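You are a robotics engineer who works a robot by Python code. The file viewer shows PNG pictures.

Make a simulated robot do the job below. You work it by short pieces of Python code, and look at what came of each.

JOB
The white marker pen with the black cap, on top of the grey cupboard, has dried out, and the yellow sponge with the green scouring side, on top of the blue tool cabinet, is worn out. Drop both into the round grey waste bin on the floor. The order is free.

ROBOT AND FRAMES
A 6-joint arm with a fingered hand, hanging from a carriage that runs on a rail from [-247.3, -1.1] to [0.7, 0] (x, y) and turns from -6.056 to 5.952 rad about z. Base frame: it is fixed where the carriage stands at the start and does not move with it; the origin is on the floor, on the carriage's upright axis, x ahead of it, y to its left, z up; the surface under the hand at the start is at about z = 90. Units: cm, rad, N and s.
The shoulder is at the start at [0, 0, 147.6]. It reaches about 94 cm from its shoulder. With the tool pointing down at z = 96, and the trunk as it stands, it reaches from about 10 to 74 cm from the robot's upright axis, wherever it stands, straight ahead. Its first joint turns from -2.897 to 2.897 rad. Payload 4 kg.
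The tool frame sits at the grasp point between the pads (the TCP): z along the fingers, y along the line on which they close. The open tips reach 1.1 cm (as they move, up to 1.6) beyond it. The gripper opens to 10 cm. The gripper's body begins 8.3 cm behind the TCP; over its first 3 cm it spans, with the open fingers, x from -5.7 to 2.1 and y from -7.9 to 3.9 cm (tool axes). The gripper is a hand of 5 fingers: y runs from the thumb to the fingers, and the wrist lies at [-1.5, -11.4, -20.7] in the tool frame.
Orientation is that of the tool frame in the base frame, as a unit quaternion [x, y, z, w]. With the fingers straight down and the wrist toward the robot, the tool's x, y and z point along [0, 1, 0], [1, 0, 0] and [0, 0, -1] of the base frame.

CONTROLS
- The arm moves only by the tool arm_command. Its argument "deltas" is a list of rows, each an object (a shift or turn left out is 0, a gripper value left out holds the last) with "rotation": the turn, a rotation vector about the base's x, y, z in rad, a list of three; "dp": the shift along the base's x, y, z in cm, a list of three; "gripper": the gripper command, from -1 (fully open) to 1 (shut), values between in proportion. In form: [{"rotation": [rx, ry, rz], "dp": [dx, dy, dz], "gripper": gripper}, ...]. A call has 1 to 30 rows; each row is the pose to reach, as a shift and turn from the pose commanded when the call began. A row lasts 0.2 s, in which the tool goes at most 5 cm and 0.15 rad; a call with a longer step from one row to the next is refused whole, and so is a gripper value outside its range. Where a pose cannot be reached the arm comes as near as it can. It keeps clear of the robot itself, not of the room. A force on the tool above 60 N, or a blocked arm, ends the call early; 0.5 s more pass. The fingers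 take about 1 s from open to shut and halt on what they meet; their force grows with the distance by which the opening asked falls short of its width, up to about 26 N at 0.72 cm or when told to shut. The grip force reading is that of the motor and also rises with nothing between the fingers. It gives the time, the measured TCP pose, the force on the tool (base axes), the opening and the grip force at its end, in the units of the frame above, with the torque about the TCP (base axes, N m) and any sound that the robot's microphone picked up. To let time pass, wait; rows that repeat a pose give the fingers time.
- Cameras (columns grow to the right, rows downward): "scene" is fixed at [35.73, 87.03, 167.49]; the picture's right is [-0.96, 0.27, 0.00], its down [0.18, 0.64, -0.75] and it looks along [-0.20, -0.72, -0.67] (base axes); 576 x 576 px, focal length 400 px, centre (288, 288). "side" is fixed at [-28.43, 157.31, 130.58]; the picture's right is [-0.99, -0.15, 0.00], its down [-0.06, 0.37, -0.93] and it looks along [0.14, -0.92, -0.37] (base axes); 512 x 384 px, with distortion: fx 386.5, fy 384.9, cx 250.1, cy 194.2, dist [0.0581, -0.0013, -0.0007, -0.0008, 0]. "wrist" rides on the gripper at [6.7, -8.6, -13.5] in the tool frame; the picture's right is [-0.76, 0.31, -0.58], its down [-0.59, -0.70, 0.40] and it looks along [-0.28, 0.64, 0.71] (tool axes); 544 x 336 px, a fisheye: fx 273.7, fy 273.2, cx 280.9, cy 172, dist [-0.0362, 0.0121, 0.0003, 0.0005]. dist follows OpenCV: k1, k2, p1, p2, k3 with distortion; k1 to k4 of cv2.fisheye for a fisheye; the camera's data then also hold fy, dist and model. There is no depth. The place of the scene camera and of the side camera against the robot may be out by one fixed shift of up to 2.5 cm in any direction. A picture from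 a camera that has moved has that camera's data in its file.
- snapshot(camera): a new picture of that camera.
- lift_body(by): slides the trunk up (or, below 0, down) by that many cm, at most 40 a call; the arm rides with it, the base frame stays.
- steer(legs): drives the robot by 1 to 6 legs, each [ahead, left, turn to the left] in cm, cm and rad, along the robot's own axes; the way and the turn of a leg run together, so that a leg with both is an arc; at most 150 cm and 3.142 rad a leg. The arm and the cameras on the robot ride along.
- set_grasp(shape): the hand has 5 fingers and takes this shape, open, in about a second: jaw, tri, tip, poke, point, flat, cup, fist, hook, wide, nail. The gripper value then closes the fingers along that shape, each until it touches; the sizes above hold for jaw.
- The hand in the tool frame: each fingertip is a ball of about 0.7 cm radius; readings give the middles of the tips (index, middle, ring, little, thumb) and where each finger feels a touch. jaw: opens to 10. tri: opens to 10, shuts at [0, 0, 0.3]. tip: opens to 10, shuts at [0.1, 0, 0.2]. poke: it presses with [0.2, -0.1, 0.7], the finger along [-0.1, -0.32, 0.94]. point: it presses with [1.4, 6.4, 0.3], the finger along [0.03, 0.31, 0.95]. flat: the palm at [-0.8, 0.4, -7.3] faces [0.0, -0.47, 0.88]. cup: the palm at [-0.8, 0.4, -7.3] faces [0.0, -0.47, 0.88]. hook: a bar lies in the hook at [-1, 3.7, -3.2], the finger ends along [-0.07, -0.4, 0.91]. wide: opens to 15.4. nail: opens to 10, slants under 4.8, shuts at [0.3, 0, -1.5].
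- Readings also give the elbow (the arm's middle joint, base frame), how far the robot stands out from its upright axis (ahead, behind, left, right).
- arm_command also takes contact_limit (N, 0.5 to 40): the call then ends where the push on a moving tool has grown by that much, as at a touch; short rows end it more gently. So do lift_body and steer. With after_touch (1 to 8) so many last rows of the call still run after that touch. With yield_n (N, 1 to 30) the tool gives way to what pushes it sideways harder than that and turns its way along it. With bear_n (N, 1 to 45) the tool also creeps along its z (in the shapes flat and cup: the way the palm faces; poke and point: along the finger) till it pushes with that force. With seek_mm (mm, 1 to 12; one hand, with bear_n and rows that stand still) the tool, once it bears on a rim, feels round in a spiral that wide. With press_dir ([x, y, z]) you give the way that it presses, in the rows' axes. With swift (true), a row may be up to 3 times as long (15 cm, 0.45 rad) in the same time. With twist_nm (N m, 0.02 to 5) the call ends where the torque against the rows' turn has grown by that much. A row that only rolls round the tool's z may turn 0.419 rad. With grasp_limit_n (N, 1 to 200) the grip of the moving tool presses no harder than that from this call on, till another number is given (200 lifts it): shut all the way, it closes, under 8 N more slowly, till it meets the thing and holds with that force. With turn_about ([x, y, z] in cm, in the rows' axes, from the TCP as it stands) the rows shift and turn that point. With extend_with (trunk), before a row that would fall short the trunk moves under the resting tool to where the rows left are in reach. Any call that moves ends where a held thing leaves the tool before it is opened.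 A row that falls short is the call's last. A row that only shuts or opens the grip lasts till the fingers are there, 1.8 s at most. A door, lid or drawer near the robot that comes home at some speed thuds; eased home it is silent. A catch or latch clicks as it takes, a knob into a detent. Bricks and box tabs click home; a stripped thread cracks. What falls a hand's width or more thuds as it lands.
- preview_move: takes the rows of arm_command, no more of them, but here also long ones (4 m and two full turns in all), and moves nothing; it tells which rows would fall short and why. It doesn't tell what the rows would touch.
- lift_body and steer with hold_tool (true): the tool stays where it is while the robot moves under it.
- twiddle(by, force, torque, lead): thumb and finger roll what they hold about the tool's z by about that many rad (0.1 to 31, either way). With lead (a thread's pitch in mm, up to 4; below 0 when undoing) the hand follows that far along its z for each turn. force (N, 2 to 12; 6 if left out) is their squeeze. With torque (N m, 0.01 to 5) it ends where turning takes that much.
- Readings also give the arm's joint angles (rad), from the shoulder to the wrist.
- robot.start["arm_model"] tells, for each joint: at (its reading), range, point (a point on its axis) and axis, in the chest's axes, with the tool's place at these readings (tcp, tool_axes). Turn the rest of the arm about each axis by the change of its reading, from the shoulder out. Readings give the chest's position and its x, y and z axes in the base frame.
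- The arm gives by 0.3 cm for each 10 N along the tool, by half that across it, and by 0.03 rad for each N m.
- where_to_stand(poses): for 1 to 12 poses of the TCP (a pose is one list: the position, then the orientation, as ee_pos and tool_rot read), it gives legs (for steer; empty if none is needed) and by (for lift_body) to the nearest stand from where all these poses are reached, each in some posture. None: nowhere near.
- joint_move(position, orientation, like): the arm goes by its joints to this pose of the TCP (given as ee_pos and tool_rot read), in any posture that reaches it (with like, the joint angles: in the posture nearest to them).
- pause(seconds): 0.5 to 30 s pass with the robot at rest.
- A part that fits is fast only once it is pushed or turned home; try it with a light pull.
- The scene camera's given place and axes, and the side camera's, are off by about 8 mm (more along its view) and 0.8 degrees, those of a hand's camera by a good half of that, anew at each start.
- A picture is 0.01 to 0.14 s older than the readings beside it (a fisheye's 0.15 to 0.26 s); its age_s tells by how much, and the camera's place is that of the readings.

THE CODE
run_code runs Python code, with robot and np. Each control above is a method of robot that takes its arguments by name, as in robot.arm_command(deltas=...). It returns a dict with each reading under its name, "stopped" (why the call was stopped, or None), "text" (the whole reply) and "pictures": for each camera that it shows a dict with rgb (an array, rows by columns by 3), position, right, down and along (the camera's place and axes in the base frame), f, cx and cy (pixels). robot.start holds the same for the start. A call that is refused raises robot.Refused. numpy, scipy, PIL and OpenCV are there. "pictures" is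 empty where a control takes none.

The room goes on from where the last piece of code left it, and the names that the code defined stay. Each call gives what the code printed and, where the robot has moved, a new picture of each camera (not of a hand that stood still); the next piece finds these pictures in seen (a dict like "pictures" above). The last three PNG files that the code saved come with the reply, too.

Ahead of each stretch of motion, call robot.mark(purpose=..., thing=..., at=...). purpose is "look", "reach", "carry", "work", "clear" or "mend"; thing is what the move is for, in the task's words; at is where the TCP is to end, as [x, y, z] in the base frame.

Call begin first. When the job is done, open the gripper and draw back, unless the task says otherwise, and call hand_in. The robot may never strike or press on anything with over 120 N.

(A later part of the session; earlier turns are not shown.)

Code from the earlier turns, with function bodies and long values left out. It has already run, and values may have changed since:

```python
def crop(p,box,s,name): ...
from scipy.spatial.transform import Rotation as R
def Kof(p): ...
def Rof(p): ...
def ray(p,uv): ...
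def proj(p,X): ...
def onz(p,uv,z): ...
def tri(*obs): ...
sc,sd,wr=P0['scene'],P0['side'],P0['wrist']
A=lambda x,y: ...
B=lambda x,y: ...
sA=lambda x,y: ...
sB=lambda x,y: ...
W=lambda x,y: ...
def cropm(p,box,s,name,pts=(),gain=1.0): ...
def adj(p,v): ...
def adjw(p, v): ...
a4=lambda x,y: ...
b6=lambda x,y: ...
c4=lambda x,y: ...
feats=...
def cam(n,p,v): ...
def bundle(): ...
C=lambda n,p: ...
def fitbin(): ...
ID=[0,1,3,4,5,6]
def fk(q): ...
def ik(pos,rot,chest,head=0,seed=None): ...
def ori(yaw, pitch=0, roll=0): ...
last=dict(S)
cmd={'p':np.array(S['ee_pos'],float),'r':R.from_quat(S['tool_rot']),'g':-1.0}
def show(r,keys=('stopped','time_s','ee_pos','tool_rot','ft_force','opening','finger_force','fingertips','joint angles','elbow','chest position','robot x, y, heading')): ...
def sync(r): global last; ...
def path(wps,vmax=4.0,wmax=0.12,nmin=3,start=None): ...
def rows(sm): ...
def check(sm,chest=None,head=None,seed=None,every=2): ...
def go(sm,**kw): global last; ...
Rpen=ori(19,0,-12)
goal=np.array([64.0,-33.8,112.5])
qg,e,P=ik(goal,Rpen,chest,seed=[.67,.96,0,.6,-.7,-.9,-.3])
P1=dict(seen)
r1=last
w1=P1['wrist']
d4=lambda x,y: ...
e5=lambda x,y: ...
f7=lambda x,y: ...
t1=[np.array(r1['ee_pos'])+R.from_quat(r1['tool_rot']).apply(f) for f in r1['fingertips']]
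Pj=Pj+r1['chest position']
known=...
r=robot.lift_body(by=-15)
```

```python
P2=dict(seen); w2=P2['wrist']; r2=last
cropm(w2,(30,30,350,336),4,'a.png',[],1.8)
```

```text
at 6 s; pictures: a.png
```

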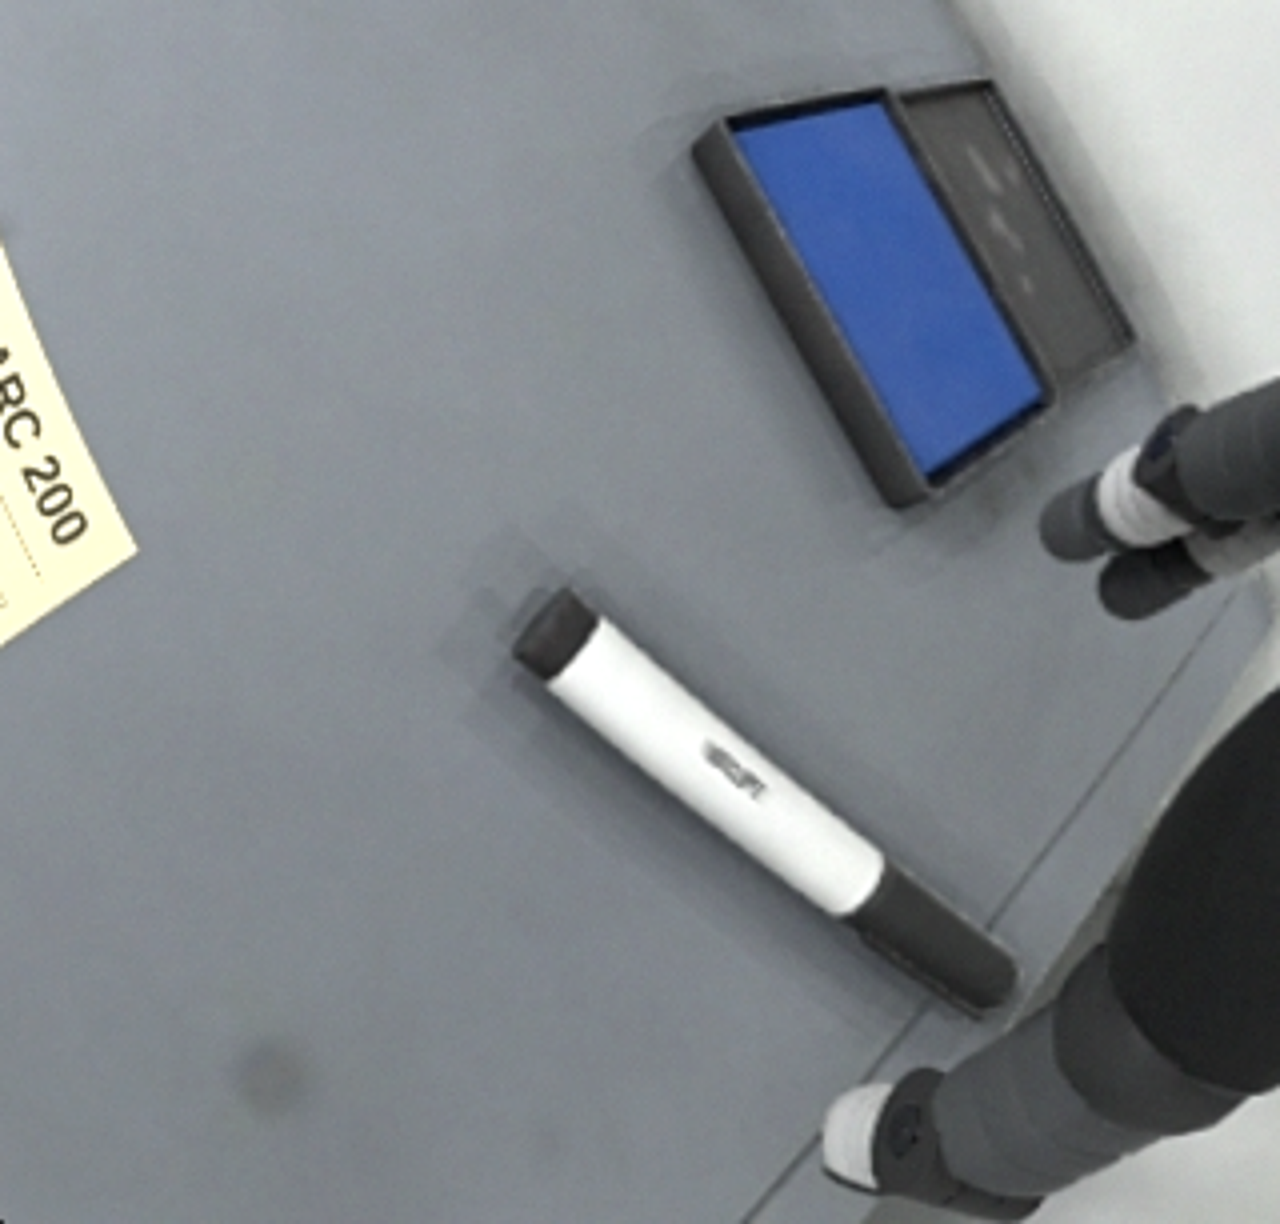

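```python
g4=lambda x,y:(30+x/4,30+y/4)
feats['pen near'].append(('wrist',w2,g4(541,620))); feats['pen far'].append(('wrist',w2,g4(997,987)))
feats['card2'].append(('wrist',w2,g4(139,549))); feats['spot'].append(('wrist',w2,g4(272,1078)))
feats.pop('spot2')
feats['blue1']=[('wrist',w1,d4(617,490)),('wrist',w2,g4(733,132))]
feats['blue2']=[('wrist',w1,d4(759,738)),('wrist',w2,g4(929,475))]
feats['lid']=[('wrist',w1,d4(864,386)),('wrist',w2,g4(992,81))]
feats['logo']=[('wrist',w1,d4(600,944)),('wrist',w2,g4(734,770))]
V,F=bundle()
for nm,cw in (('cal',C('wrist',w2)),('raw',w2)):
  for z in (90.3,90.6,90.9):
    a1,a2,b1,b2=[onz(cw,g4(*q),z) for q in [(602,618),(549,682),(885,860),(838,915)]]
    a=(a1+a2)/2;b=(b1+b2)/2; ax=(b-a)/np.linalg.norm(b-a)
    print(nm,z,a,b,'yaw',np.degrees(np.arctan2(ax[1],ax[0]))+90,'ends',onz(cw,g4(541,620),z),onz(cw,g4(997,987),z))
o,d1=ray(w2,g4(602,618));_,d2=ray(w2,g4(549,682)); print('dia',np.arccos(d1@d2)*np.linalg.norm(a-o))
```

```text
cost 21.241060188321384
[[ 0.5248  0.3956 -1.5931 -0.0037  0.0001 -0.0057]
 [ 0.8266  1.0017 -0.1865 -0.0018 -0.0028  0.0062]
 [-0.2361 -0.1187  0.1318  0.005   0.003  -0.0061]]
pen near [ 62.38 -27.97  90.6 ] [0.16 0.12 0.25]
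pen far [ 66.76 -40.67  90.77] [0.19 0.18 0.24]
cup FF [ 43.19 -42.38  89.48] [0.28 1.   0.53]
cup NF [43.06 32.45 89.77] [0.17 0.17 0.3 ]
stamp [73.53 -7.78 96.51] [0.15 0.15 0.18]
T [49.43 14.62 91.79] [0.16 0.18 0.3 ]
conv1 [32.86 57.08 83.91] [0.22 0.28 0.47]
conv2 [-29.35  57.23  83.87] [0.44 0.35 0.5 ]
cab FL [-34.49  -8.6   96.74] [0.45 0.69 0.46]
cab BL [-34.45 -53.61  96.58] [0.51 1.14 0.56]
cab BR [-101.31  -53.4    96.55] [0.98 1.22 0.65]
sp FL [-39.19 -19.59  98.85] [0.52 0.84 0.52]
sp FR [-48.45 -21.39  98.6 ] [0.55 0.81 0.49]
sp BL [-38.47 -26.02  98.99] [0.5  0.86 0.49]
sp BR [-47.87 -27.66  98.87] [0.58 0.92 0.54]
sp FL bot [-39.4  -19.17  96.28] [0.53 0.85 0.54]
cloth FL [-68.48 -17.49  96.24] [0.7  0.85 0.56]
cloth FR [-93.14 -19.3   96.09] [0.86 0.88 0.58]
cloth BL [-66.99 -42.18  96.05] [0.72 1.06 0.59]
cloth BR [-91.43 -43.77  96.34] [0.9  1.13 0.63]
card1 [ 55.52 -10.35  89.7 ] [0.16 0.18 0.22]
card2 [ 56.31 -23.08  89.83] [0.13 0.13 0.2 ]
card3 [ 48.66 -23.62  89.75] [0.16 0.15 0.29]
cup BF [ 88.27 -42.42  89.37] [0.34 0.24 0.35]
spot [ 53.28 -31.56  89.71] [0.14 0.14 0.35]
blue1 [ 72.77 -19.93  91.46] [0.32 0.16 0.33]
blue2 [ 72.84 -29.86  91.51] [0.33 0.12 0.34]
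lid [ 86.46 -19.61  90.94] [0.48 0.16 0.35]
logo [ 63.74 -32.29  91.5 ] [0.26 0.15 0.42]
cal 90.3 [ 62.87 -28.77  90.3 ] [ 65.54 -36.51  90.3 ] yaw 19.04826680191283 ends [ 62.54 -27.94  90.3 ] [ 67.1  -41.02  90.3 ]
cal 90.6 [ 62.71 -28.75  90.6 ] [ 65.34 -36.36  90.6 ] yaw 19.048266801912888 ends [ 62.39 -27.93  90.6 ] [ 66.87 -40.81  90.6 ]
cal 90.9 [ 62.55 -28.73  90.9 ] [ 65.13 -36.22  90.9 ] yaw 19.048266801912774 ends [ 62.23 -27.93  90.9 ] [ 66.65 -40.59  90.9 ]
raw 90.3 [ 62.85 -28.97  90.3 ] [ 65.47 -36.78  90.3 ] yaw 18.541491109398564 ends [ 62.53 -28.13  90.3 ] [ 66.99 -41.33  90.3 ]
raw 90.6 [ 62.69 -28.96  90.6 ] [ 65.27 -36.64  90.6 ] yaw 18.54149110939848 ends [ 62.37 -28.12  90.6 ] [ 66.77 -41.12  90.6 ]
raw 90.9 [ 62.53 -28.94  90.9 ] [ 65.07 -36.5   90.9 ] yaw 18.54149110939855 ends [ 62.22 -28.12  90.9 ] [ 66.55 -40.9   90.9 ]
dia 1.5816408090959893
at 6 s; pictures: none, as the robot has not moved
```

```python
Rpen=ori(19,0,-11)
G=np.array([64.5,-34.15,91.0])
sm=path([(G+[0,0,1.8],Rpen,0.28)],vmax=1.5)
check(sm); 
r=go(sm)
def tipsb(r): return np.array(r['ee_pos'])+R.from_quat(r['tool_rot']).apply(np.array(r['fingertips']))
print(tipsb(r))
```

```text
0 [ 64.1 -33.9  97.4] [ 0.69  1.    0.78 -0.99 -1.03 -0.06] dq 0.01 err 0.00 elb [ 26. -21. 116.] wr [ 52. -35. 118.]
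2 [ 64.3 -34.   95.2] [ 0.69  0.99  0.73 -0.91 -1.   -0.14] dq 0.05 err 0.00 elb [ 26. -21. 115.] wr [ 53. -35. 116.]
4 [ 64.5 -34.1  93.1] [ 0.68  0.98  0.66 -0.84 -0.95 -0.23] dq 0.03 err 0.00 elb [ 26. -21. 115.] wr [ 53. -35. 114.]
5 [ 64.5 -34.2  92.8] [ 0.68  0.98  0.65 -0.83 -0.95 -0.24] dq 0.01 err 0.00 elb [ 26. -21. 115.] wr [ 53. -36. 113.]
time_s: 7.8
ee_pos: [64.37, -34.07, 92.65]
tool_rot: [0.577, 0.812, -0.054, 0.076]
ft_force: [-0.6, 0.0, 0.3]
moment: [0.0, 0.0, -0.01]
opening: 4.23
finger_force: 0.1
shape: tri
fingertips: [[0.99, 2.39, 0.4], [-0.8, 2.51, 0.35], [-2.43, -1.7, -4.07], [-3.31, -1.6, -4.83], [0.02, -3.04, 0.34]]
joint angles: [0.682, 0.984, 0.0, 0.644, -0.829, -0.942, -0.237]
elbow: [25.9, -20.86, 115.02]
joints allow a turn about the tool's z of: [1.745, -0.175]
trunk travel left (down, up): [-27.9, 32.1]
robot x, y, heading: [-0.32, 0.23, 0.005]
stands out: [70.3, 10.0, 10.0, 41.2]
chest position: [0.05, 0.07, 132.61]
chest axes: [[1.0, 0.0, -0.0001], [0.0, 1.0, 0.0001], [0.0001, -0.0001, 1.0]]
[[ 66.33 -32.44  92.07]
 [ 67.02 -34.05  92.45]
 [ 63.3  -36.17  97.1 ]
 [ 63.63 -36.82  98.01]
 [ 61.51 -35.11  92.31]]
at 8 s; pictures: scene, wrist, side
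```

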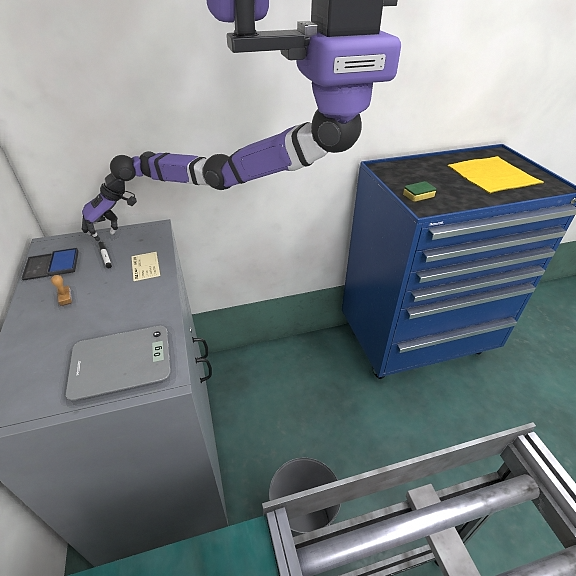

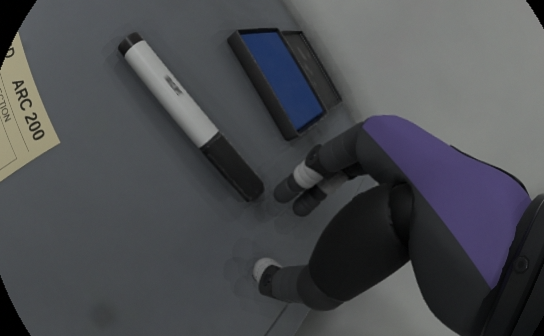

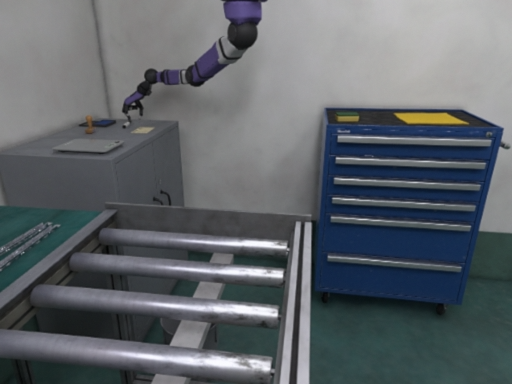

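```python
P3=dict(seen); w3=P3['wrist']
s=robot.snapshot(camera='wrist'); w3b=s['pictures']['wrist']; print(s['text'][:200])
s2=robot.snapshot(camera='scene'); sc3=s2['pictures']['scene']
cropm(w3,(30,0,350,320),4,'a.png',[],1.8)
cropm(w3b,(30,0,350,320),4,'b.png',[],1.8)
cropm(sc3,(10,180,190,320),6,'c.png',[],1.2)
```

```text
taken
at 8 s; pictures: a.png, b.png, c.png
```

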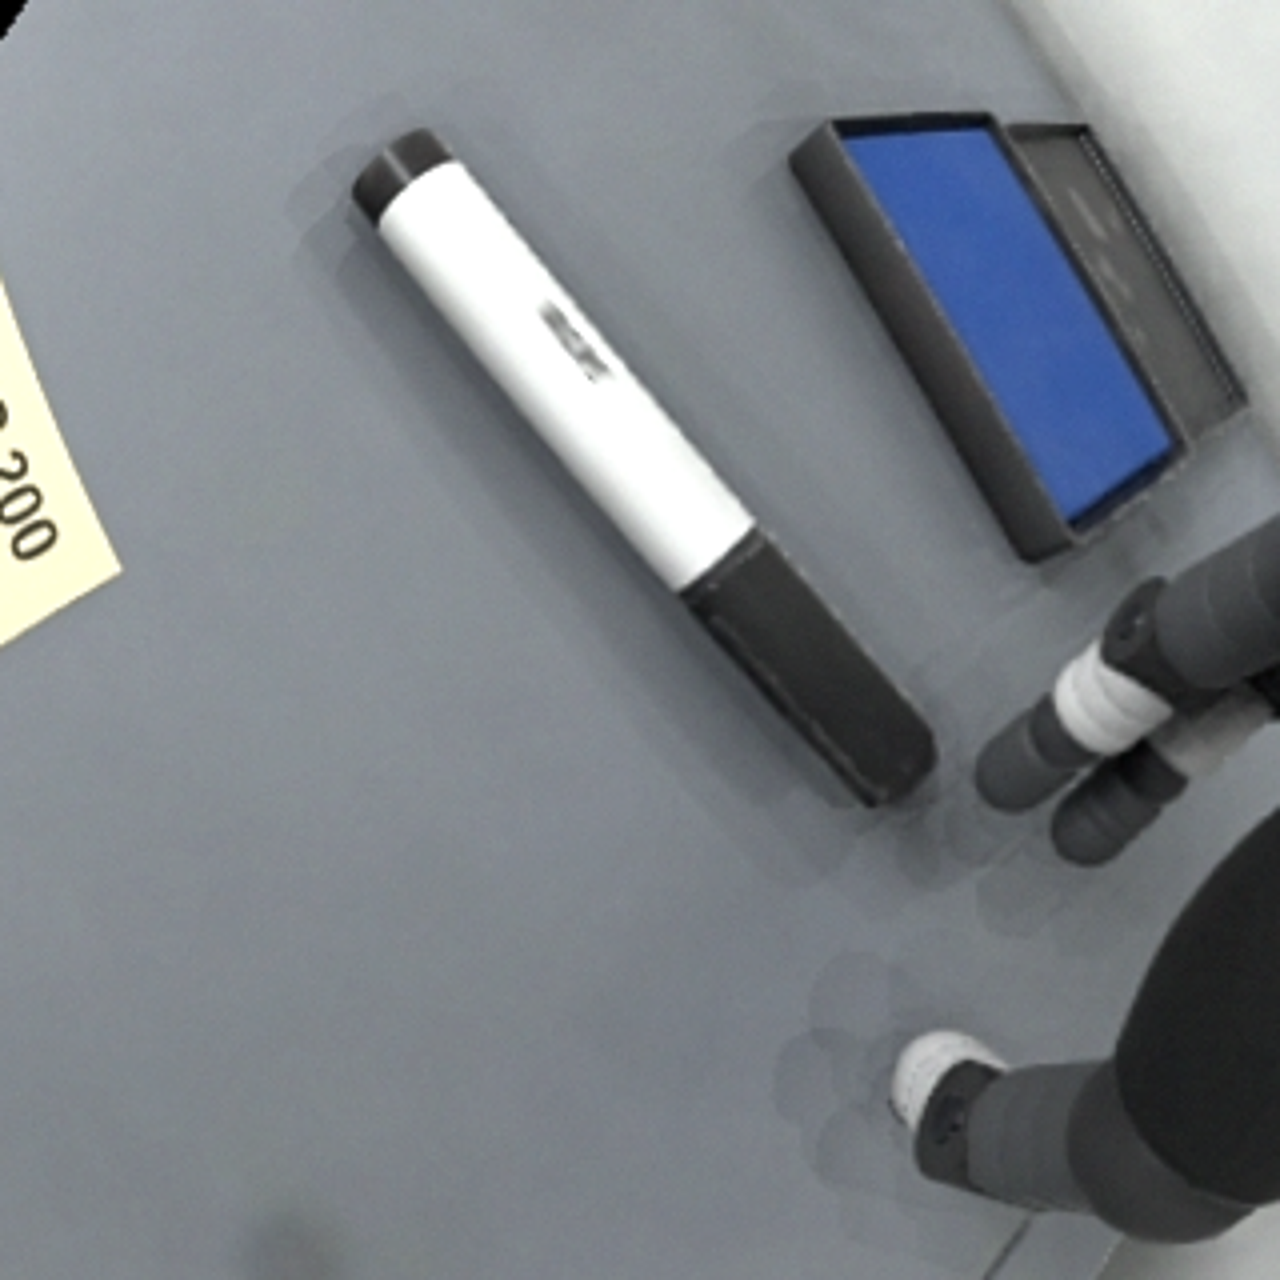

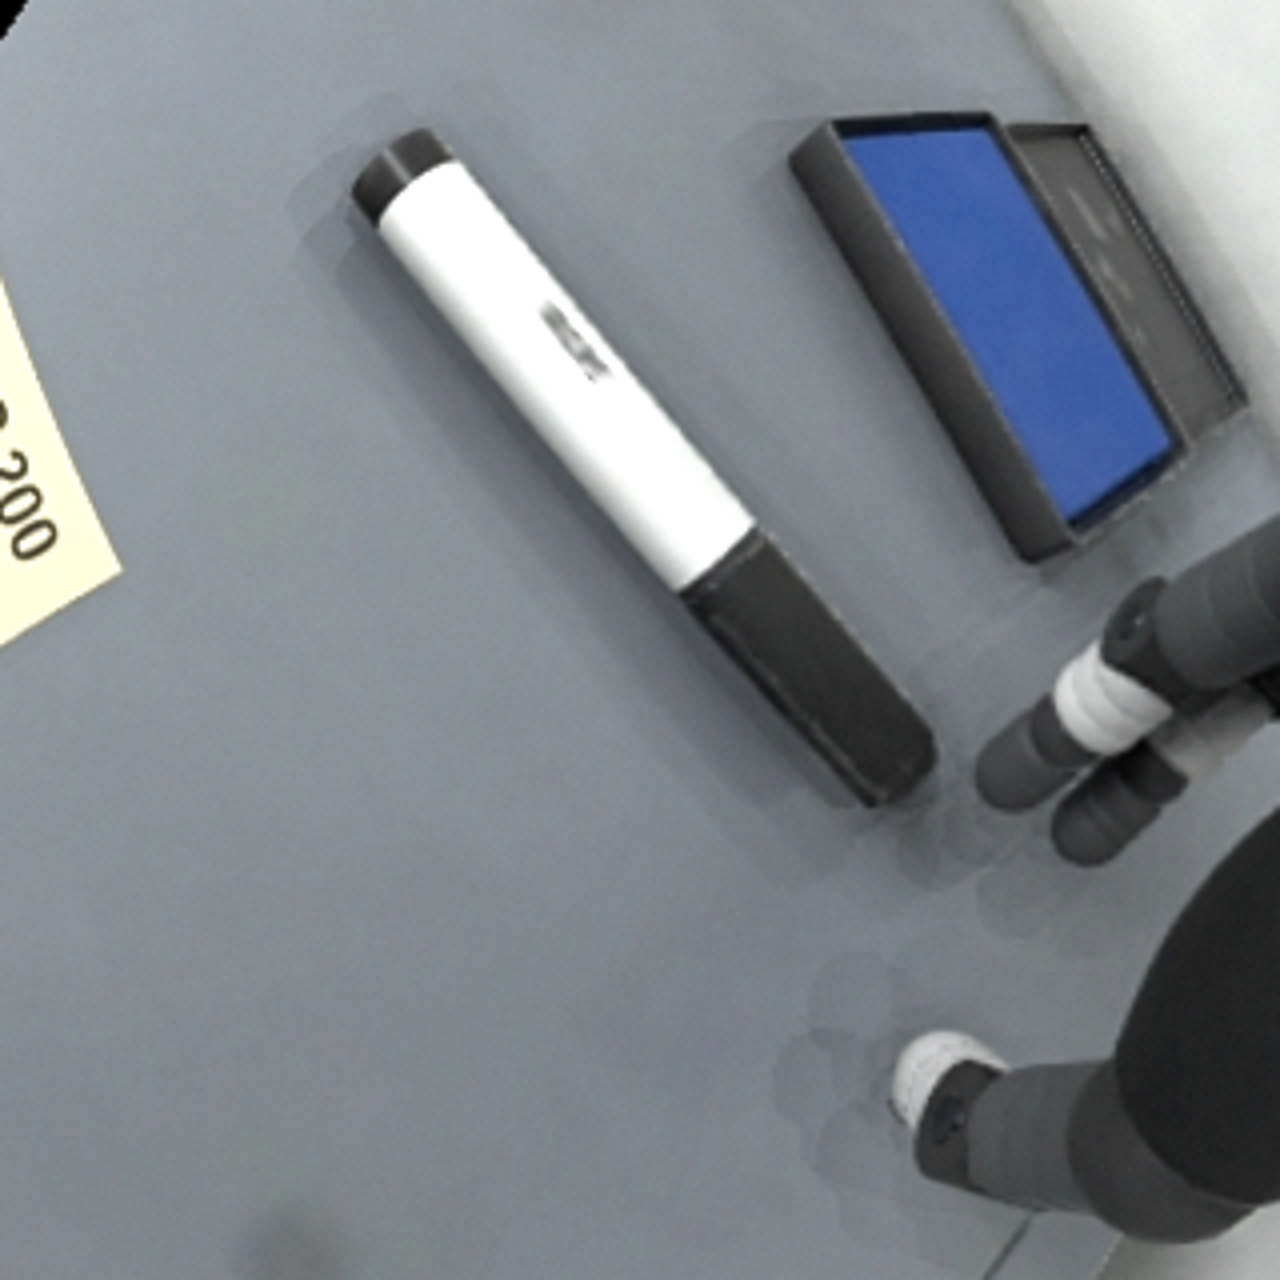

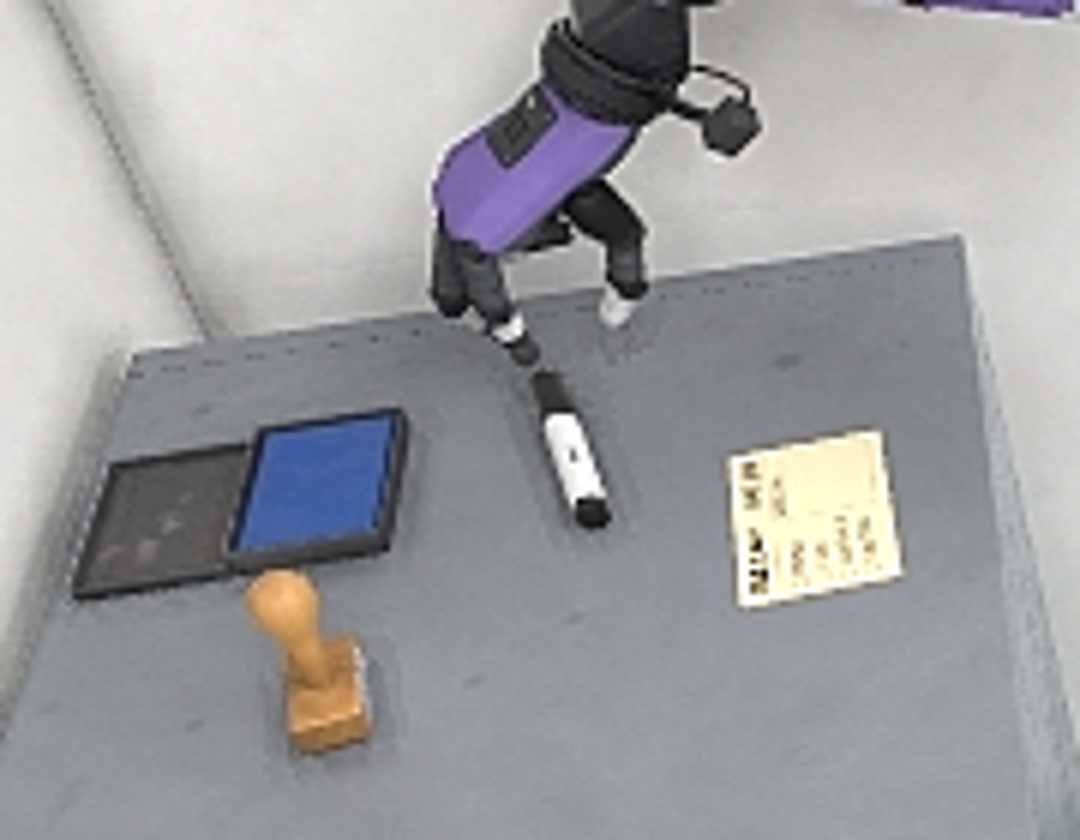

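```python
h4=lambda x,y:(30+x/4,y/4)
feats['card2'].append(('wrist',w3,h4(122,570))); feats['blue2'].append(('wrist',w3,h4(1068,521))); feats['lid'].append(('wrist',w3,h4(1088,125)))
feats['pen2 near']=[('wrist',w3,h4(390,163)),('scene',sc,(10+593/6,180+513/6))]
feats['pen2 far']=[('wrist',w3,h4(903,775)),('scene',sc,(10+544/6,180+380/6))]
V,F=bundle()
cw=C('wrist',w3)
for z in (90.4,90.65,90.9):
    a1,a2,b1,b2=[onz(cw,h4(*q),z) for q in [(462,163),(379,228),(754,523),(678,591)]]
    a=(a1+a2)/2;b=(b1+b2)/2; ax=(b-a)/np.linalg.norm(b-a)
    print(z,a,b,'yaw',np.degrees(np.arctan2(ax[1],ax[0]))+90,'ends',onz(cw,h4(390,163),z),onz(cw,h4(903,775),z))
o,d1=ray(cw,h4(754,523));_,d2=ray(cw,h4(678,591)); print('dia',np.arccos(d1@d2)*np.linalg.norm(b-o))
print([ (proj(cw,t)-[30,0])*4 for t in tipsb(last)[[0,1,4]]])
```

```text
cost 22.763344272403586
[[ 0.5291  0.4034 -1.5932 -0.0037 -0.     -0.0058]
 [ 0.8655  0.9945 -0.1676 -0.0017 -0.0029  0.006 ]
 [-0.2286 -0.1166  0.1137  0.0054  0.0028 -0.0053]]
pen near [ 62.37 -27.96  90.61] [0.16 0.12 0.25]
pen far [ 66.75 -40.66  90.77] [0.18 0.17 0.23]
cup FF [ 43.19 -42.37  89.49] [0.28 1.   0.53]
cup NF [43.07 32.49 89.8 ] [0.16 0.17 0.3 ]
stamp [73.53 -7.75 96.54] [0.15 0.15 0.17]
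T [49.43 14.66 91.82] [0.16 0.18 0.3 ]
conv1 [32.87 57.09 83.93] [0.22 0.28 0.47]
conv2 [-29.32  57.25  83.89] [0.44 0.34 0.5 ]
cab FL [-34.48  -8.57  96.74] [0.45 0.69 0.46]
cab BL [-34.45 -53.58  96.58] [0.52 1.15 0.56]
cab BR [-101.29  -53.36   96.55] [0.99 1.22 0.65]
sp FL [-39.18 -19.56  98.86] [0.52 0.85 0.52]
sp FR [-48.43 -21.36  98.6 ] [0.55 0.81 0.49]
sp BL [-38.46 -25.99  99.  ] [0.5  0.86 0.49]
sp BR [-47.86 -27.63  98.88] [0.58 0.92 0.54]
sp FL bot [-39.39 -19.14  96.28] [0.53 0.85 0.54]
cloth FL [-68.46 -17.46  96.24] [0.7  0.85 0.56]
cloth FR [-93.11 -19.26  96.09] [0.86 0.88 0.58]
cloth BL [-66.98 -42.15  96.05] [0.72 1.06 0.59]
cloth BR [-91.41 -43.73  96.33] [0.9  1.13 0.63]
card1 [ 55.51 -10.32  89.73] [0.16 0.17 0.22]
card2 [ 56.29 -23.04  89.86] [0.13 0.12 0.19]
card3 [ 48.66 -23.58  89.77] [0.16 0.15 0.28]
cup BF [ 88.25 -42.4   89.39] [0.34 0.24 0.35]
spot [ 53.27 -31.54  89.74] [0.14 0.14 0.35]
blue1 [ 72.78 -19.91  91.47] [0.33 0.16 0.33]
blue2 [ 73.   -29.82  91.31] [0.28 0.11 0.25]
lid [ 86.56 -19.53  90.87] [0.38 0.14 0.25]
logo [ 63.73 -32.27  91.52] [0.26 0.15 0.42]
pen2 near [ 62.51 -18.59  90.83] [0.16 0.17 0.2 ]
pen2 far [ 65.7  -31.73  90.69] [0.25 0.13 0.27]
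90.4 [ 63.11 -19.06  90.4 ] [ 64.94 -26.96  90.4 ] yaw 13.029132023954304 ends [ 62.8  -18.28  90.4 ] [ 65.97 -31.81  90.4 ]
90.65 [ 62.94 -19.23  90.65] [ 64.73 -26.98  90.65] yaw 13.029132023954261 ends [ 62.63 -18.46  90.65] [ 65.74 -31.75  90.65]
90.9 [ 62.76 -19.39  90.9 ] [ 64.52 -27.    90.9 ] yaw 13.029132023954318 ends [ 62.46 -18.64  90.9 ] [ 65.52 -31.68  90.9 ]
dia 1.607043576511383
[array([999.73, 772.55]), array([1081.74,  825.1 ]), array([ 936.14, 1087.99])]
at 8 s; pictures: none, as the robot has not moved
```

```python
Rpen=ori(13,0,-4)
G=np.array([64.2,-25.15,91.1])
sm=path([(np.array([64.35,-32.8,94.0]),ori(18,0,-10),0.28),(np.array([64.25,-27.0,94.0]),ori(14,0,-5),0.3),(G+[0,0,0.9],Rpen,0.34)],vmax=2.2)
check(sm,every=1)
pv=robot.preview_move(deltas=rows(sm))['text']; print(pv)
if 'fall short' not in pv or 'no row' in pv or 'none' in pv.lower():
    robot.mark(purpose='reach',thing='white marker pen with the black cap',at=list(map(float,G)))
    r=go(sm); print(tipsb(r))
```

```text
0 [ 64.5 -33.8  93.1] [ 0.68  0.98  0.67 -0.84 -0.96 -0.21] dq 0.03 err 0.00 elb [ 26. -21. 115.] wr [ 53. -35. 114.]
1 [ 64.4 -32.8  94. ] [ 0.67  0.96  0.74 -0.89 -0.99 -0.12] dq 0.09 err 0.00 elb [ 26. -20. 115.] wr [ 53. -34. 115.]
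2 [ 64.3 -30.6  94.8] [ 0.66  0.94  0.82 -0.97 -1.03  0.02] dq 0.14 err 0.00 elb [ 26. -20. 114.] wr [ 53. -32. 115.]
3 [ 64.3 -28.2  94.6] [ 0.63  0.91  0.88 -1.01 -1.06  0.13] dq 0.11 err 0.00 elb [ 26. -19. 113.] wr [ 53. -30. 115.]
4 [ 64.2 -26.3  93.4] [ 0.61  0.87  0.92 -1.   -1.06  0.17] dq 0.04 err 0.00 elb [ 25. -17. 111.] wr [ 53. -29. 114.]
5 [ 64.2 -25.4  92.4] [ 0.59  0.84  0.94 -0.97 -1.06  0.17] dq 0.03 err 0.00 elb [ 25. -17. 111.] wr [ 53. -28. 113.]
6 [ 64.2 -25.2  92. ] [ 0.59  0.83  0.94 -0.96 -1.06  0.17] dq 0.01 err 0.00 elb [ 25. -17. 110.] wr [ 53. -28. 113.]
every row is in reach
fingertips at the last pose, as now bent (base frame): [[65.9, -23.9, 91.4], [66.5, -25.4, 91.6], [62.9, -27.5, 96.2], [63.2, -28.3, 97.0], [61.7, -25.5, 91.6]]
time_s: 9.8
ee_pos: [64.24, -25.18, 91.8]
tool_rot: [0.623, 0.781, -0.021, 0.03]
ft_force: [0.2, -0.5, 0.9]
moment: [0.0, 0.01, 0.01]
opening: 3.25
finger_force: 0.0
shape: tri
fingertips: [[0.99, 2.39, 0.4], [-0.88, 2.31, 0.46], [-2.43, -1.7, -4.07], [-3.31, -1.6, -4.83], [0.0, -2.48, 0.35]]
joint angles: [0.59, 0.826, 0.0, 0.953, -0.955, -1.058, 0.161]
elbow: [25.01, -16.56, 110.0]
joints allow a turn about the tool's z of: [0.349, -0.349]
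trunk travel left (down, up): [-27.9, 32.1]
robot x, y, heading: [-0.32, 0.23, 0.005]
stands out: [70.1, 10.0, 9.8, 35.9]
chest position: [0.07, 0.06, 132.61]
chest axes: [[1.0, 0.0, 0.0001], [0.0, 1.0, 0.0], [-0.0001, 0.0, 1.0]]
[[ 66.36 -23.71  91.34]
 [ 66.7  -25.55  91.42]
 [ 63.04 -27.64  96.03]
 [ 63.31 -28.42  96.85]
 [ 61.83 -25.76  91.44]]
at 10 s; pictures: scene, wrist, side
```

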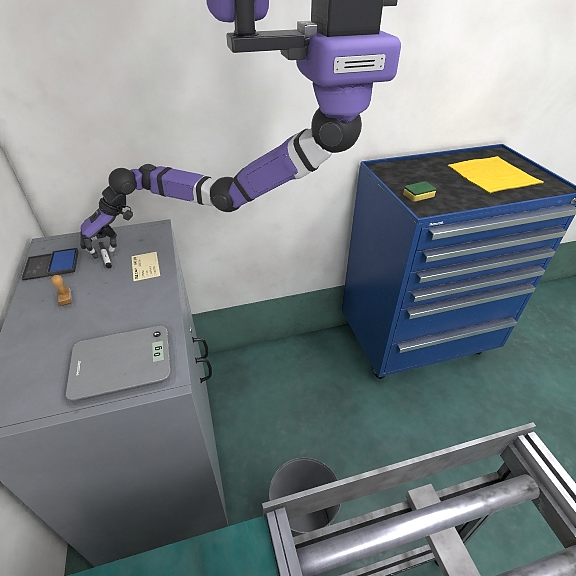

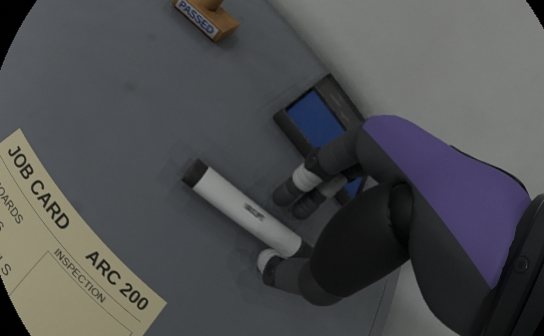

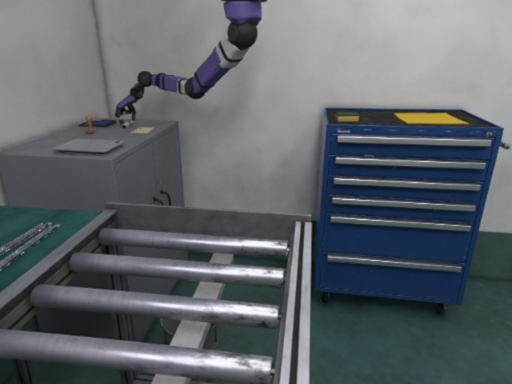

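```python
w4=seen['wrist']; print(proj(C('wrist',w4),[62.63,-18.46,90.65]),proj(C('wrist',w4),[64.73,-26.98,90.65]))
r=robot.arm_command(deltas=[{'dp':[0,0,-d]} for d in (0.35,0.6,0.8,0.95,1.1,1.25)],contact_limit=2.0); sync(r); show(r); print(tipsb(r))
```

```text
[186.98 168.44] [291.72 246.37]
time_s: 11.1
ee_pos: [64.27, -25.24, 91.26]
tool_rot: [0.623, 0.781, -0.021, 0.03]
ft_force: [0.0, -0.9, -0.1]
moment: [0.02, 0.01, 0.02]
opening: 3.34
finger_force: 0.2
shape: tri
fingertips: [[0.99, 2.39, 0.4], [-0.88, 2.31, 0.46], [-2.43, -1.7, -4.07], [-3.31, -1.6, -4.83], [0.0, -2.48, 0.35]]
touch: [-, -, -, -, [0.39, -2.67, 1.26]]
joint angles: [0.586, 0.819, 0.0, 0.944, -0.929, -1.049, 0.133]
elbow: [24.57, -16.28, 110.08]
joints allow a turn about the tool's z of: [0.349, -0.349]
trunk travel left (down, up): [-27.9, 32.1]
robot x, y, heading: [-0.32, 0.23, 0.005]
stands out: [70.1, 10.0, 9.8, 35.6]
chest position: [0.06, 0.06, 132.61]
chest axes: [[1.0, 0.0, 0.0], [0.0, 1.0, 0.0], [0.0, 0.0, 1.0]]
stopped in row 4: the force on the tool changed by as much as was asked; the commanded pose now lies on the row's line, as far along as the tool got
[[ 66.39 -23.77  90.8 ]
 [ 66.73 -25.61  90.88]
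 [ 63.07 -27.7   95.49]
 [ 63.34 -28.48  96.31]
 [ 61.86 -25.82  90.9 ]]
at 11 s; pictures: scene, wrist, side
```

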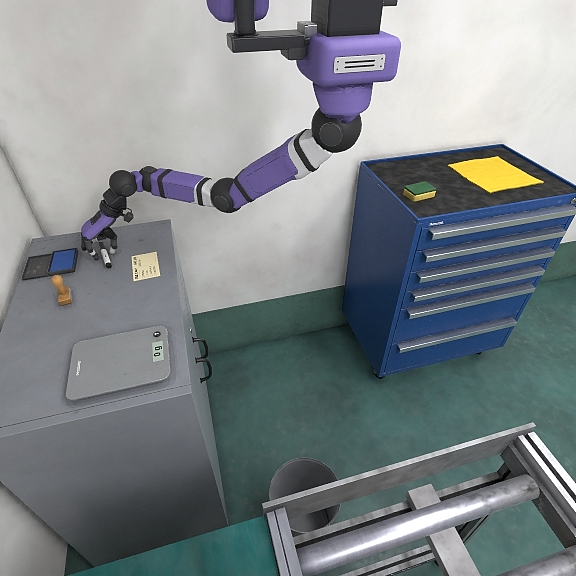

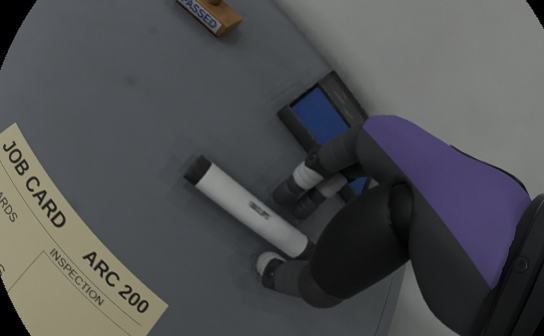

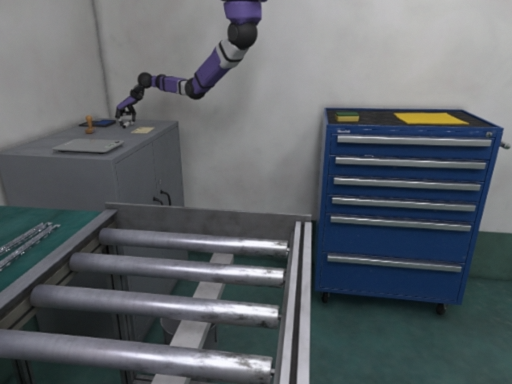

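```python
r=robot.arm_command(deltas=[{'gripper':1.0}],grasp_limit_n=10); cmd['g']=1.0; sync(r); show(r); print(tipsb(r))
```

```text
time_s: 12.4
ee_pos: [64.27, -25.23, 91.25]
tool_rot: [0.622, 0.782, -0.021, 0.03]
ft_force: [0.1, -0.3, 0.7]
mean force: [-0.22, -0.07, 0.63]
moment: [-0.03, 0.05, -0.02]
opening: 1.54
finger_force: 5.2
shape: tri
fingertips: [[0.9, 1.17, 0.29], [-0.94, 1.12, 0.46], [-2.43, -1.7, -4.07], [-3.31, -1.6, -4.83], [-0.03, -1.79, 0.32]]
touch: [[0.86, 0.56, 0.35], -, -, -, [0.11, -1.46, 0.5]]
joint angles: [0.586, 0.819, 0.0, 0.944, -0.929, -1.049, 0.133]
elbow: [24.57, -16.28, 110.08]
joints allow a turn about the tool's z of: [0.349, -0.349]
trunk travel left (down, up): [-27.9, 32.1]
robot x, y, heading: [-0.32, 0.23, 0.005]
stands out: [69.3, 10.0, 9.8, 35.6]
chest position: [0.06, 0.06, 132.61]
chest axes: [[1.0, 0.0, 0.0], [0.0, 1.0, 0.0], [0.0, 0.0, 1.0]]
[[ 65.21 -24.11  90.9 ]
 [ 65.58 -25.92  90.86]
 [ 63.07 -27.69  95.48]
 [ 63.35 -28.47  96.3 ]
 [ 62.54 -25.68  90.93]]
at 12 s; pictures: scene, wrist, side
```

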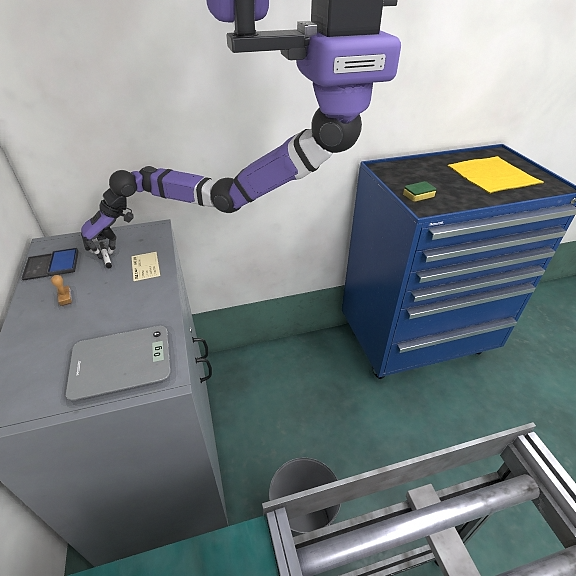

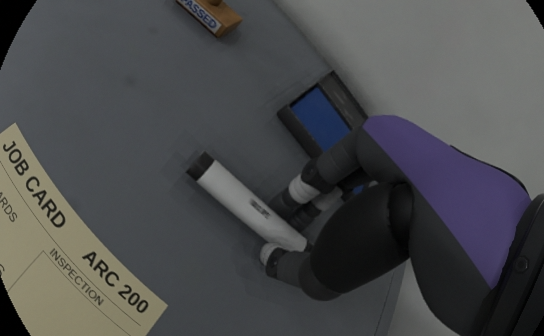

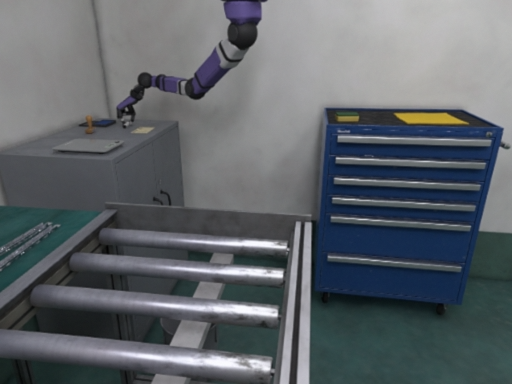

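```python
BIN=np.array([15.6,37.0]); bn=fitbin()
boxes={'cupboard':([43,-43,0],[89,33,90]),'scale':([45,9,90],[68,32,92.3]),'stamp':([71,-11,90],[76,-4,98.5]),'handles':([37.5,-12,45],[43,8,78]),
 'conveyor':([-32,56.5,0],[100,200,85]),'cabinet':([-103,-55,0],[-34,-4.5,97.8]),'wall':([-300,-100,0],[100,-55,250])}
def bd(X,b): lo,hi=np.array(b[0]),np.array(b[1]); return np.linalg.norm(np.maximum(0,np.maximum(lo-X,X-hi)))
def clear(sm,held=(),chest=None,head=None,seed=None):
    chest=np.array(last['chest position'] if chest is None else chest,float)
    if head is None: a=last['chest axes'][0]; head=np.arctan2(a[1],a[0])
    q=np.array(last['joint angles'] if seed is None else seed)
    for i,(p,r,g) in enumerate(sm):
        qn,e,P=ik(p,r,chest,head,q); dq=np.abs(qn-q).max(); q=qn
        hw=5.8*(1-g)/2+1
        sp=[(p+r.apply(x),rad) for x,rad in [([0,hw,0],1),([0,-hw,0],1),([-1,3,-8],4.5),([-1,-5,-12],5),([6.7,-8.6,-13.5],3)]+list(held)]
        sp+=[(P[1]+(P[3]-P[1])*t,6.5) for t in(.5,1)]+[(P[3]+(P[4]-P[3])*t,5) for t in(.5,1)]+[(P[5],5.5)]
        d,n=min((bd(X,b)-rad,n) for X,rad in sp for n,b in boxes.items())
        print(i,p.round(1),q[ID],'dq %.2f err %.2f'%(dq,e),'elb',P[3].round(0),'clear %.1f %s'%(d,n))
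    return q
penh=[([7,0,.4],.9),([-7,0,.4],.9)]
p=cmd['p']
smL=path([(p+[-0.3,0.2,4.0],ori(13,1,-4),1.)],vmax=1.5)
sm=path([(p+[-0.6,0.4,3.5],ori(13,2,-4),1.),(np.array([56,-14,99.]),ori(12,14,-2),1.),(np.array([40,11,98.]),ori(28,27,0),1.),(np.array([25,30,86.]),ori(52,22,0),1.),(np.array([17.2,36.2,69.]),ori(64,10,0),1.),(np.array([15.6,37,56.]),ori(67,4,0),1.)],vmax=4.3)
print(len(sm)); qe=clear(sm,penh)
```

```text
[15.95 36.46 25.8  12.02] [ 0.13 -0.08 -0.41  0.06  0.04 -0.08  0.02 -0.11 -0.05 -0.13  0.15  0.14
  0.05 -0.03 -0.01  0.16  0.15]
30
0 [ 64.2 -25.2  92.1] [ 0.59  0.82  0.96 -0.97 -1.05  0.17] dq 0.04 err 0.00 elb [ 25. -17. 110.] clear 0.3 cupboard
1 [ 63.8 -24.9  94.3] [ 0.61  0.83  1.02 -1.08 -1.07  0.29] dq 0.12 err 0.00 elb [ 25. -17. 110.] clear 2.5 cupboard
2 [ 62.4 -23.3  97. ] [ 0.62  0.8   1.17 -1.27 -1.07  0.51] dq 0.22 err 0.00 elb [ 24. -17. 109.] clear 5.2 cupboard
3 [ 60.3 -20.4  98.3] [ 0.62  0.72  1.38 -1.43 -1.05  0.72] dq 0.21 err 0.00 elb [ 22. -16. 107.] clear 6.7 cupboard
4 [ 57.8 -16.8  98.9] [ 0.61  0.6   1.61 -1.47 -1.02  0.83] dq 0.22 err 0.70 elb [ 20. -14. 104.] clear 7.3 cupboard
5 [ 55.3 -12.9  99. ] [ 0.59  0.47  1.81 -1.47 -0.99  0.89] dq 0.20 err 1.12 elb [ 17. -11. 101.] clear 7.5 cupboard
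6 [52.9 -9.3 99.2] [ 0.57  0.37  1.97 -1.47 -0.96  0.93] dq 0.16 err 1.17 elb [14. -9. 99.] clear 7.8 cupboard
7 [50.7 -5.8 99.3] [ 0.54  0.28  2.09 -1.47 -0.94  0.96] dq 0.13 err 1.04 elb [12. -7. 98.] clear 8.0 cupboard
8 [48.7 -2.5 99.4] [ 0.51  0.2   2.2  -1.47 -0.92  0.98] dq 0.10 err 0.83 elb [10. -5. 97.] clear 7.3 scale
9 [46.7  0.7 99.3] [ 0.48  0.13  2.28 -1.47 -0.9   0.99] dq 0.08 err 0.57 elb [ 8. -4. 96.] clear 6.0 scale
10 [44.7  3.8 99.2] [ 0.44  0.07  2.34 -1.47 -0.88  0.99] dq 0.07 err 0.27 elb [ 6. -3. 96.] clear 6.1 scale
11 [42.7  6.8 98.8] [ 0.4   0.02  2.39 -1.45 -0.86  0.98] dq 0.06 err 0.00 elb [ 4. -2. 96.] clear 6.3 scale
12 [40.8  9.9 98.3] [ 0.34 -0.06  2.43 -1.39 -0.85  0.9 ] dq 0.08 err 0.00 elb [ 2. -0. 95.] clear 6.3 scale
13 [38.7 12.9 97.5] [ 0.27 -0.14  2.44 -1.3  -0.84  0.8 ] dq 0.10 err 0.00 elb [-1.  0. 95.] clear 5.0 scale
14 [36.5 16.  96.4] [ 0.17 -0.22  2.44 -1.18 -0.84  0.67] dq 0.13 err 0.00 elb [-4.  1. 96.] clear 4.9 scale
15 [34.3 18.9 95.1] [ 0.04 -0.3   2.43 -1.02 -0.83  0.53] dq 0.16 err 0.00 elb [-7.  0. 96.] clear 5.5 cupboard
16 [32.1 21.8 93.5] [-0.11 -0.36  2.4  -0.84 -0.83  0.39] dq 0.18 err 0.00 elb [-9. -1. 97.] clear 6.0 cupboard
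17 [29.9 24.6 91.6] [-0.29 -0.4   2.36 -0.64 -0.81  0.26] dq 0.19 err 0.00 elb [-10.  -3.  97.] clear 7.2 cupboard
18 [27.8 27.1 89.4] [-0.47 -0.42  2.31 -0.46 -0.79  0.16] dq 0.18 err 0.00 elb [-10.  -5.  97.] clear 9.0 cupboard
19 [25.7 29.3 86.9] [-0.62 -0.43  2.25 -0.32 -0.77  0.09] dq 0.16 err 0.00 elb [-10.  -7.  97.] clear 10.9 cupboard
20 [23.7 31.3 84.1] [-0.76 -0.42  2.17 -0.21 -0.75  0.05] dq 0.13 err 0.00 elb [-8. -8. 97.] clear 12.7 cupboard
21 [21.8 32.9 81. ] [-0.86 -0.4   2.09 -0.14 -0.72  0.02] dq 0.11 err 0.00 elb [-7. -8. 97.] clear 14.3 cupboard
22 [20.2 34.2 77.7] [-0.94 -0.37  1.99 -0.1  -0.7   0.  ] dq 0.10 err 0.00 elb [-6. -8. 97.] clear 15.8 cupboard
23 [18.7 35.2 74.2] [-1.   -0.34  1.88 -0.07 -0.67 -0.  ] dq 0.11 err 0.00 elb [-5. -7. 96.] clear 16.3 conveyor
24 [17.6 36.  70.6] [-1.05 -0.3   1.76 -0.05 -0.62 -0.01] dq 0.12 err 0.00 elb [-4. -6. 96.] clear 15.2 conveyor
25 [16.8 36.5 66.8] [-1.07 -0.26  1.62 -0.05 -0.57 -0.01] dq 0.14 err 0.00 elb [-3. -5. 96.] clear 14.4 conveyor
26 [16.2 36.8 63. ] [-1.09 -0.21  1.47 -0.05 -0.5  -0.02] dq 0.15 err 0.00 elb [-2. -3. 96.] clear 13.8 conveyor
27 [15.8 36.9 59.1] [-1.1  -0.14  1.3  -0.04 -0.42 -0.03] dq 0.17 err 0.00 elb [-1. -1. 95.] clear 13.4 conveyor
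28 [15.7 37.  56.8] [-1.11 -0.1   1.18 -0.04 -0.36 -0.03] dq 0.12 err 0.00 elb [ 0.  0. 95.] clear 13.2 conveyor
29 [15.6 37.  56. ] [-1.11 -0.08  1.14 -0.04 -0.34 -0.03] dq 0.04 err 0.00 elb [ 0.  1. 95.] clear 13.1 conveyor
at 12 s; pictures: none, as the robot has not moved
```

```python
sm=path([(p+[-0.4,0.6,3.5],ori(11,1,-4),1.),(np.array([58.5,-10,98.5]),ori(2,10,-5),1.),(np.array([43,14,97.5]),ori(20,21,-2),1.),(np.array([26,31,86.]),ori(50,18,0),1.),(np.array([17.6,36.0,69.]),ori(63,8,0),1.),(np.array([15.8,36.7,56.]),ori(66,3,0),1.)],vmax=4.45,wmax=.13)
print(len(sm)); qe=clear(sm,penh)
if len(sm)<=30: print(robot.preview_move(deltas=rows(sm))['text'])
```

```text
30
0 [ 64.2 -25.2  92.1] [ 0.59  0.82  0.96 -0.96 -1.06  0.17] dq 0.04 err 0.00 elb [ 25. -17. 110.] clear 0.3 cupboard
1 [ 63.9 -24.8  94.4] [ 0.59  0.83  1.03 -1.05 -1.1   0.3 ] dq 0.13 err 0.00 elb [ 25. -17. 110.] clear 2.6 cupboard
2 [ 63.2 -22.9  97. ] [ 0.58  0.8   1.19 -1.19 -1.15  0.52] dq 0.22 err 0.00 elb [ 25. -16. 109.] clear 5.2 cupboard
3 [ 62.  -19.6  98.3] [ 0.54  0.73  1.38 -1.29 -1.2   0.71] dq 0.20 err 0.00 elb [ 24. -14. 107.] clear 6.4 cupboard
4 [ 60.6 -15.4  98.6] [ 0.49  0.63  1.57 -1.33 -1.25  0.86] dq 0.19 err 0.00 elb [ 22. -12. 105.] clear 6.7 cupboard
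5 [ 58.9 -11.   98.5] [ 0.42  0.53  1.75 -1.29 -1.3   0.91] dq 0.18 err 0.00 elb [ 20.  -9. 102.] clear 6.6 cupboard
6 [57.1 -6.8 98.4] [ 0.34  0.41  1.9  -1.16 -1.34  0.85] dq 0.15 err 0.00 elb [ 17.  -6. 100.] clear 6.6 cupboard
7 [55.2 -3.  98.4] [ 0.25  0.29  2.03 -0.88 -1.36  0.64] dq 0.28 err 0.00 elb [14. -3. 98.] clear 6.4 scale
8 [53.2  0.4 98.5] [ 0.1   0.17  2.13 -0.38 -1.36  0.23] dq 0.49 err 0.00 elb [10. -1. 97.] clear 4.6 scale
9 [51.2  3.7 98.5] [-0.02  0.09  2.2  -0.09 -1.34 -0.01] dq 0.30 err 0.00 elb [ 7.  0. 96.] clear 4.5 scale
10 [49.   6.7 98.4] [-0.07  0.03  2.26 -0.13 -1.32  0.04] dq 0.06 err 0.00 elb [ 5.  0. 96.] clear 4.5 scale
11 [46.7  9.6 98.2] [-0.09 -0.02  2.31 -0.3  -1.28  0.18] dq 0.17 err 0.00 elb [ 3.  0. 95.] clear 4.3 scale
12 [44.4 12.4 97.8] [-0.11 -0.07  2.35 -0.44 -1.24  0.29] dq 0.14 err 0.00 elb [ 1.  0. 95.] clear 4.4 scale
13 [41.9 15.2 97.2] [-0.15 -0.13  2.38 -0.49 -1.2   0.32] dq 0.05 err 0.00 elb [-1. -0. 95.] clear 3.8 scale
14 [39.4 18.1 96.3] [-0.22 -0.18  2.39 -0.47 -1.15  0.29] dq 0.07 err 0.00 elb [-3. -1. 95.] clear 3.5 scale
15 [36.8 20.8 95. ] [-0.31 -0.24  2.39 -0.41 -1.1   0.24] dq 0.09 err 0.00 elb [-5. -1. 96.] clear 4.2 scale
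16 [34.3 23.5 93.5] [-0.42 -0.28  2.37 -0.34 -1.06  0.19] dq 0.10 err 0.00 elb [-6. -3. 96.] clear 4.7 cupboard
17 [31.7 26.  91.7] [-0.52 -0.32  2.34 -0.28 -1.01  0.13] dq 0.11 err 0.00 elb [-7. -4. 96.] clear 5.9 cupboard
18 [29.3 28.3 89.5] [-0.63 -0.34  2.29 -0.22 -0.96  0.09] dq 0.10 err 0.00 elb [-7. -5. 96.] clear 7.8 cupboard
19 [26.9 30.3 87.1] [-0.72 -0.35  2.24 -0.17 -0.91  0.06] dq 0.10 err 0.00 elb [-7. -6. 96.] clear 9.9 cupboard
20 [24.7 32.  84.3] [-0.81 -0.35  2.17 -0.13 -0.87  0.04] dq 0.09 err 0.00 elb [-6. -7. 96.] clear 11.8 cupboard
21 [22.7 33.3 81.2] [-0.89 -0.35  2.09 -0.09 -0.83  0.02] dq 0.08 err 0.00 elb [-6. -7. 96.] clear 13.6 cupboard
22 [20.8 34.4 77.8] [-0.95 -0.33  1.99 -0.07 -0.79  0.01] dq 0.09 err 0.00 elb [-5. -7. 96.] clear 15.3 cupboard
23 [19.3 35.2 74.3] [-1.   -0.31  1.89 -0.05 -0.74 -0.  ] dq 0.11 err 0.00 elb [-4. -7. 96.] clear 16.0 conveyor
24 [18.  35.8 70.6] [-1.04 -0.28  1.77 -0.04 -0.68 -0.01] dq 0.12 err 0.00 elb [-3. -6. 96.] clear 15.1 conveyor
25 [17.1 36.2 66.8] [-1.07 -0.25  1.63 -0.04 -0.62 -0.01] dq 0.13 err 0.00 elb [-3. -5. 96.] clear 14.4 conveyor
26 [16.5 36.5 63. ] [-1.09 -0.2   1.48 -0.03 -0.54 -0.01] dq 0.15 err 0.00 elb [-2. -3. 95.] clear 14.0 conveyor
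27 [16.1 36.6 59.1] [-1.1  -0.14  1.31 -0.03 -0.45 -0.02] dq 0.17 err 0.00 elb [-1. -1. 95.] clear 13.6 conveyor
28 [15.9 36.7 56.8] [-1.11 -0.1   1.19 -0.03 -0.39 -0.02] dq 0.12 err 0.00 elb [ 0.  0. 95.] clear 13.4 conveyor
29 [15.8 36.7 56. ] [-1.11 -0.08  1.15 -0.03 -0.36 -0.02] dq 0.04 err 0.00 elb [ 0.  1. 95.] clear 13.4 conveyor
every row is in reach
fingertips at the last pose, as now bent (base frame): [[15.3, 38.2, 55.7], [17.0, 37.6, 55.6], [17.1, 34.1, 59.9], [17.9, 33.8, 60.7], [14.9, 35.1, 55.5]]
at 12 s; pictures: scene, wrist, side
```

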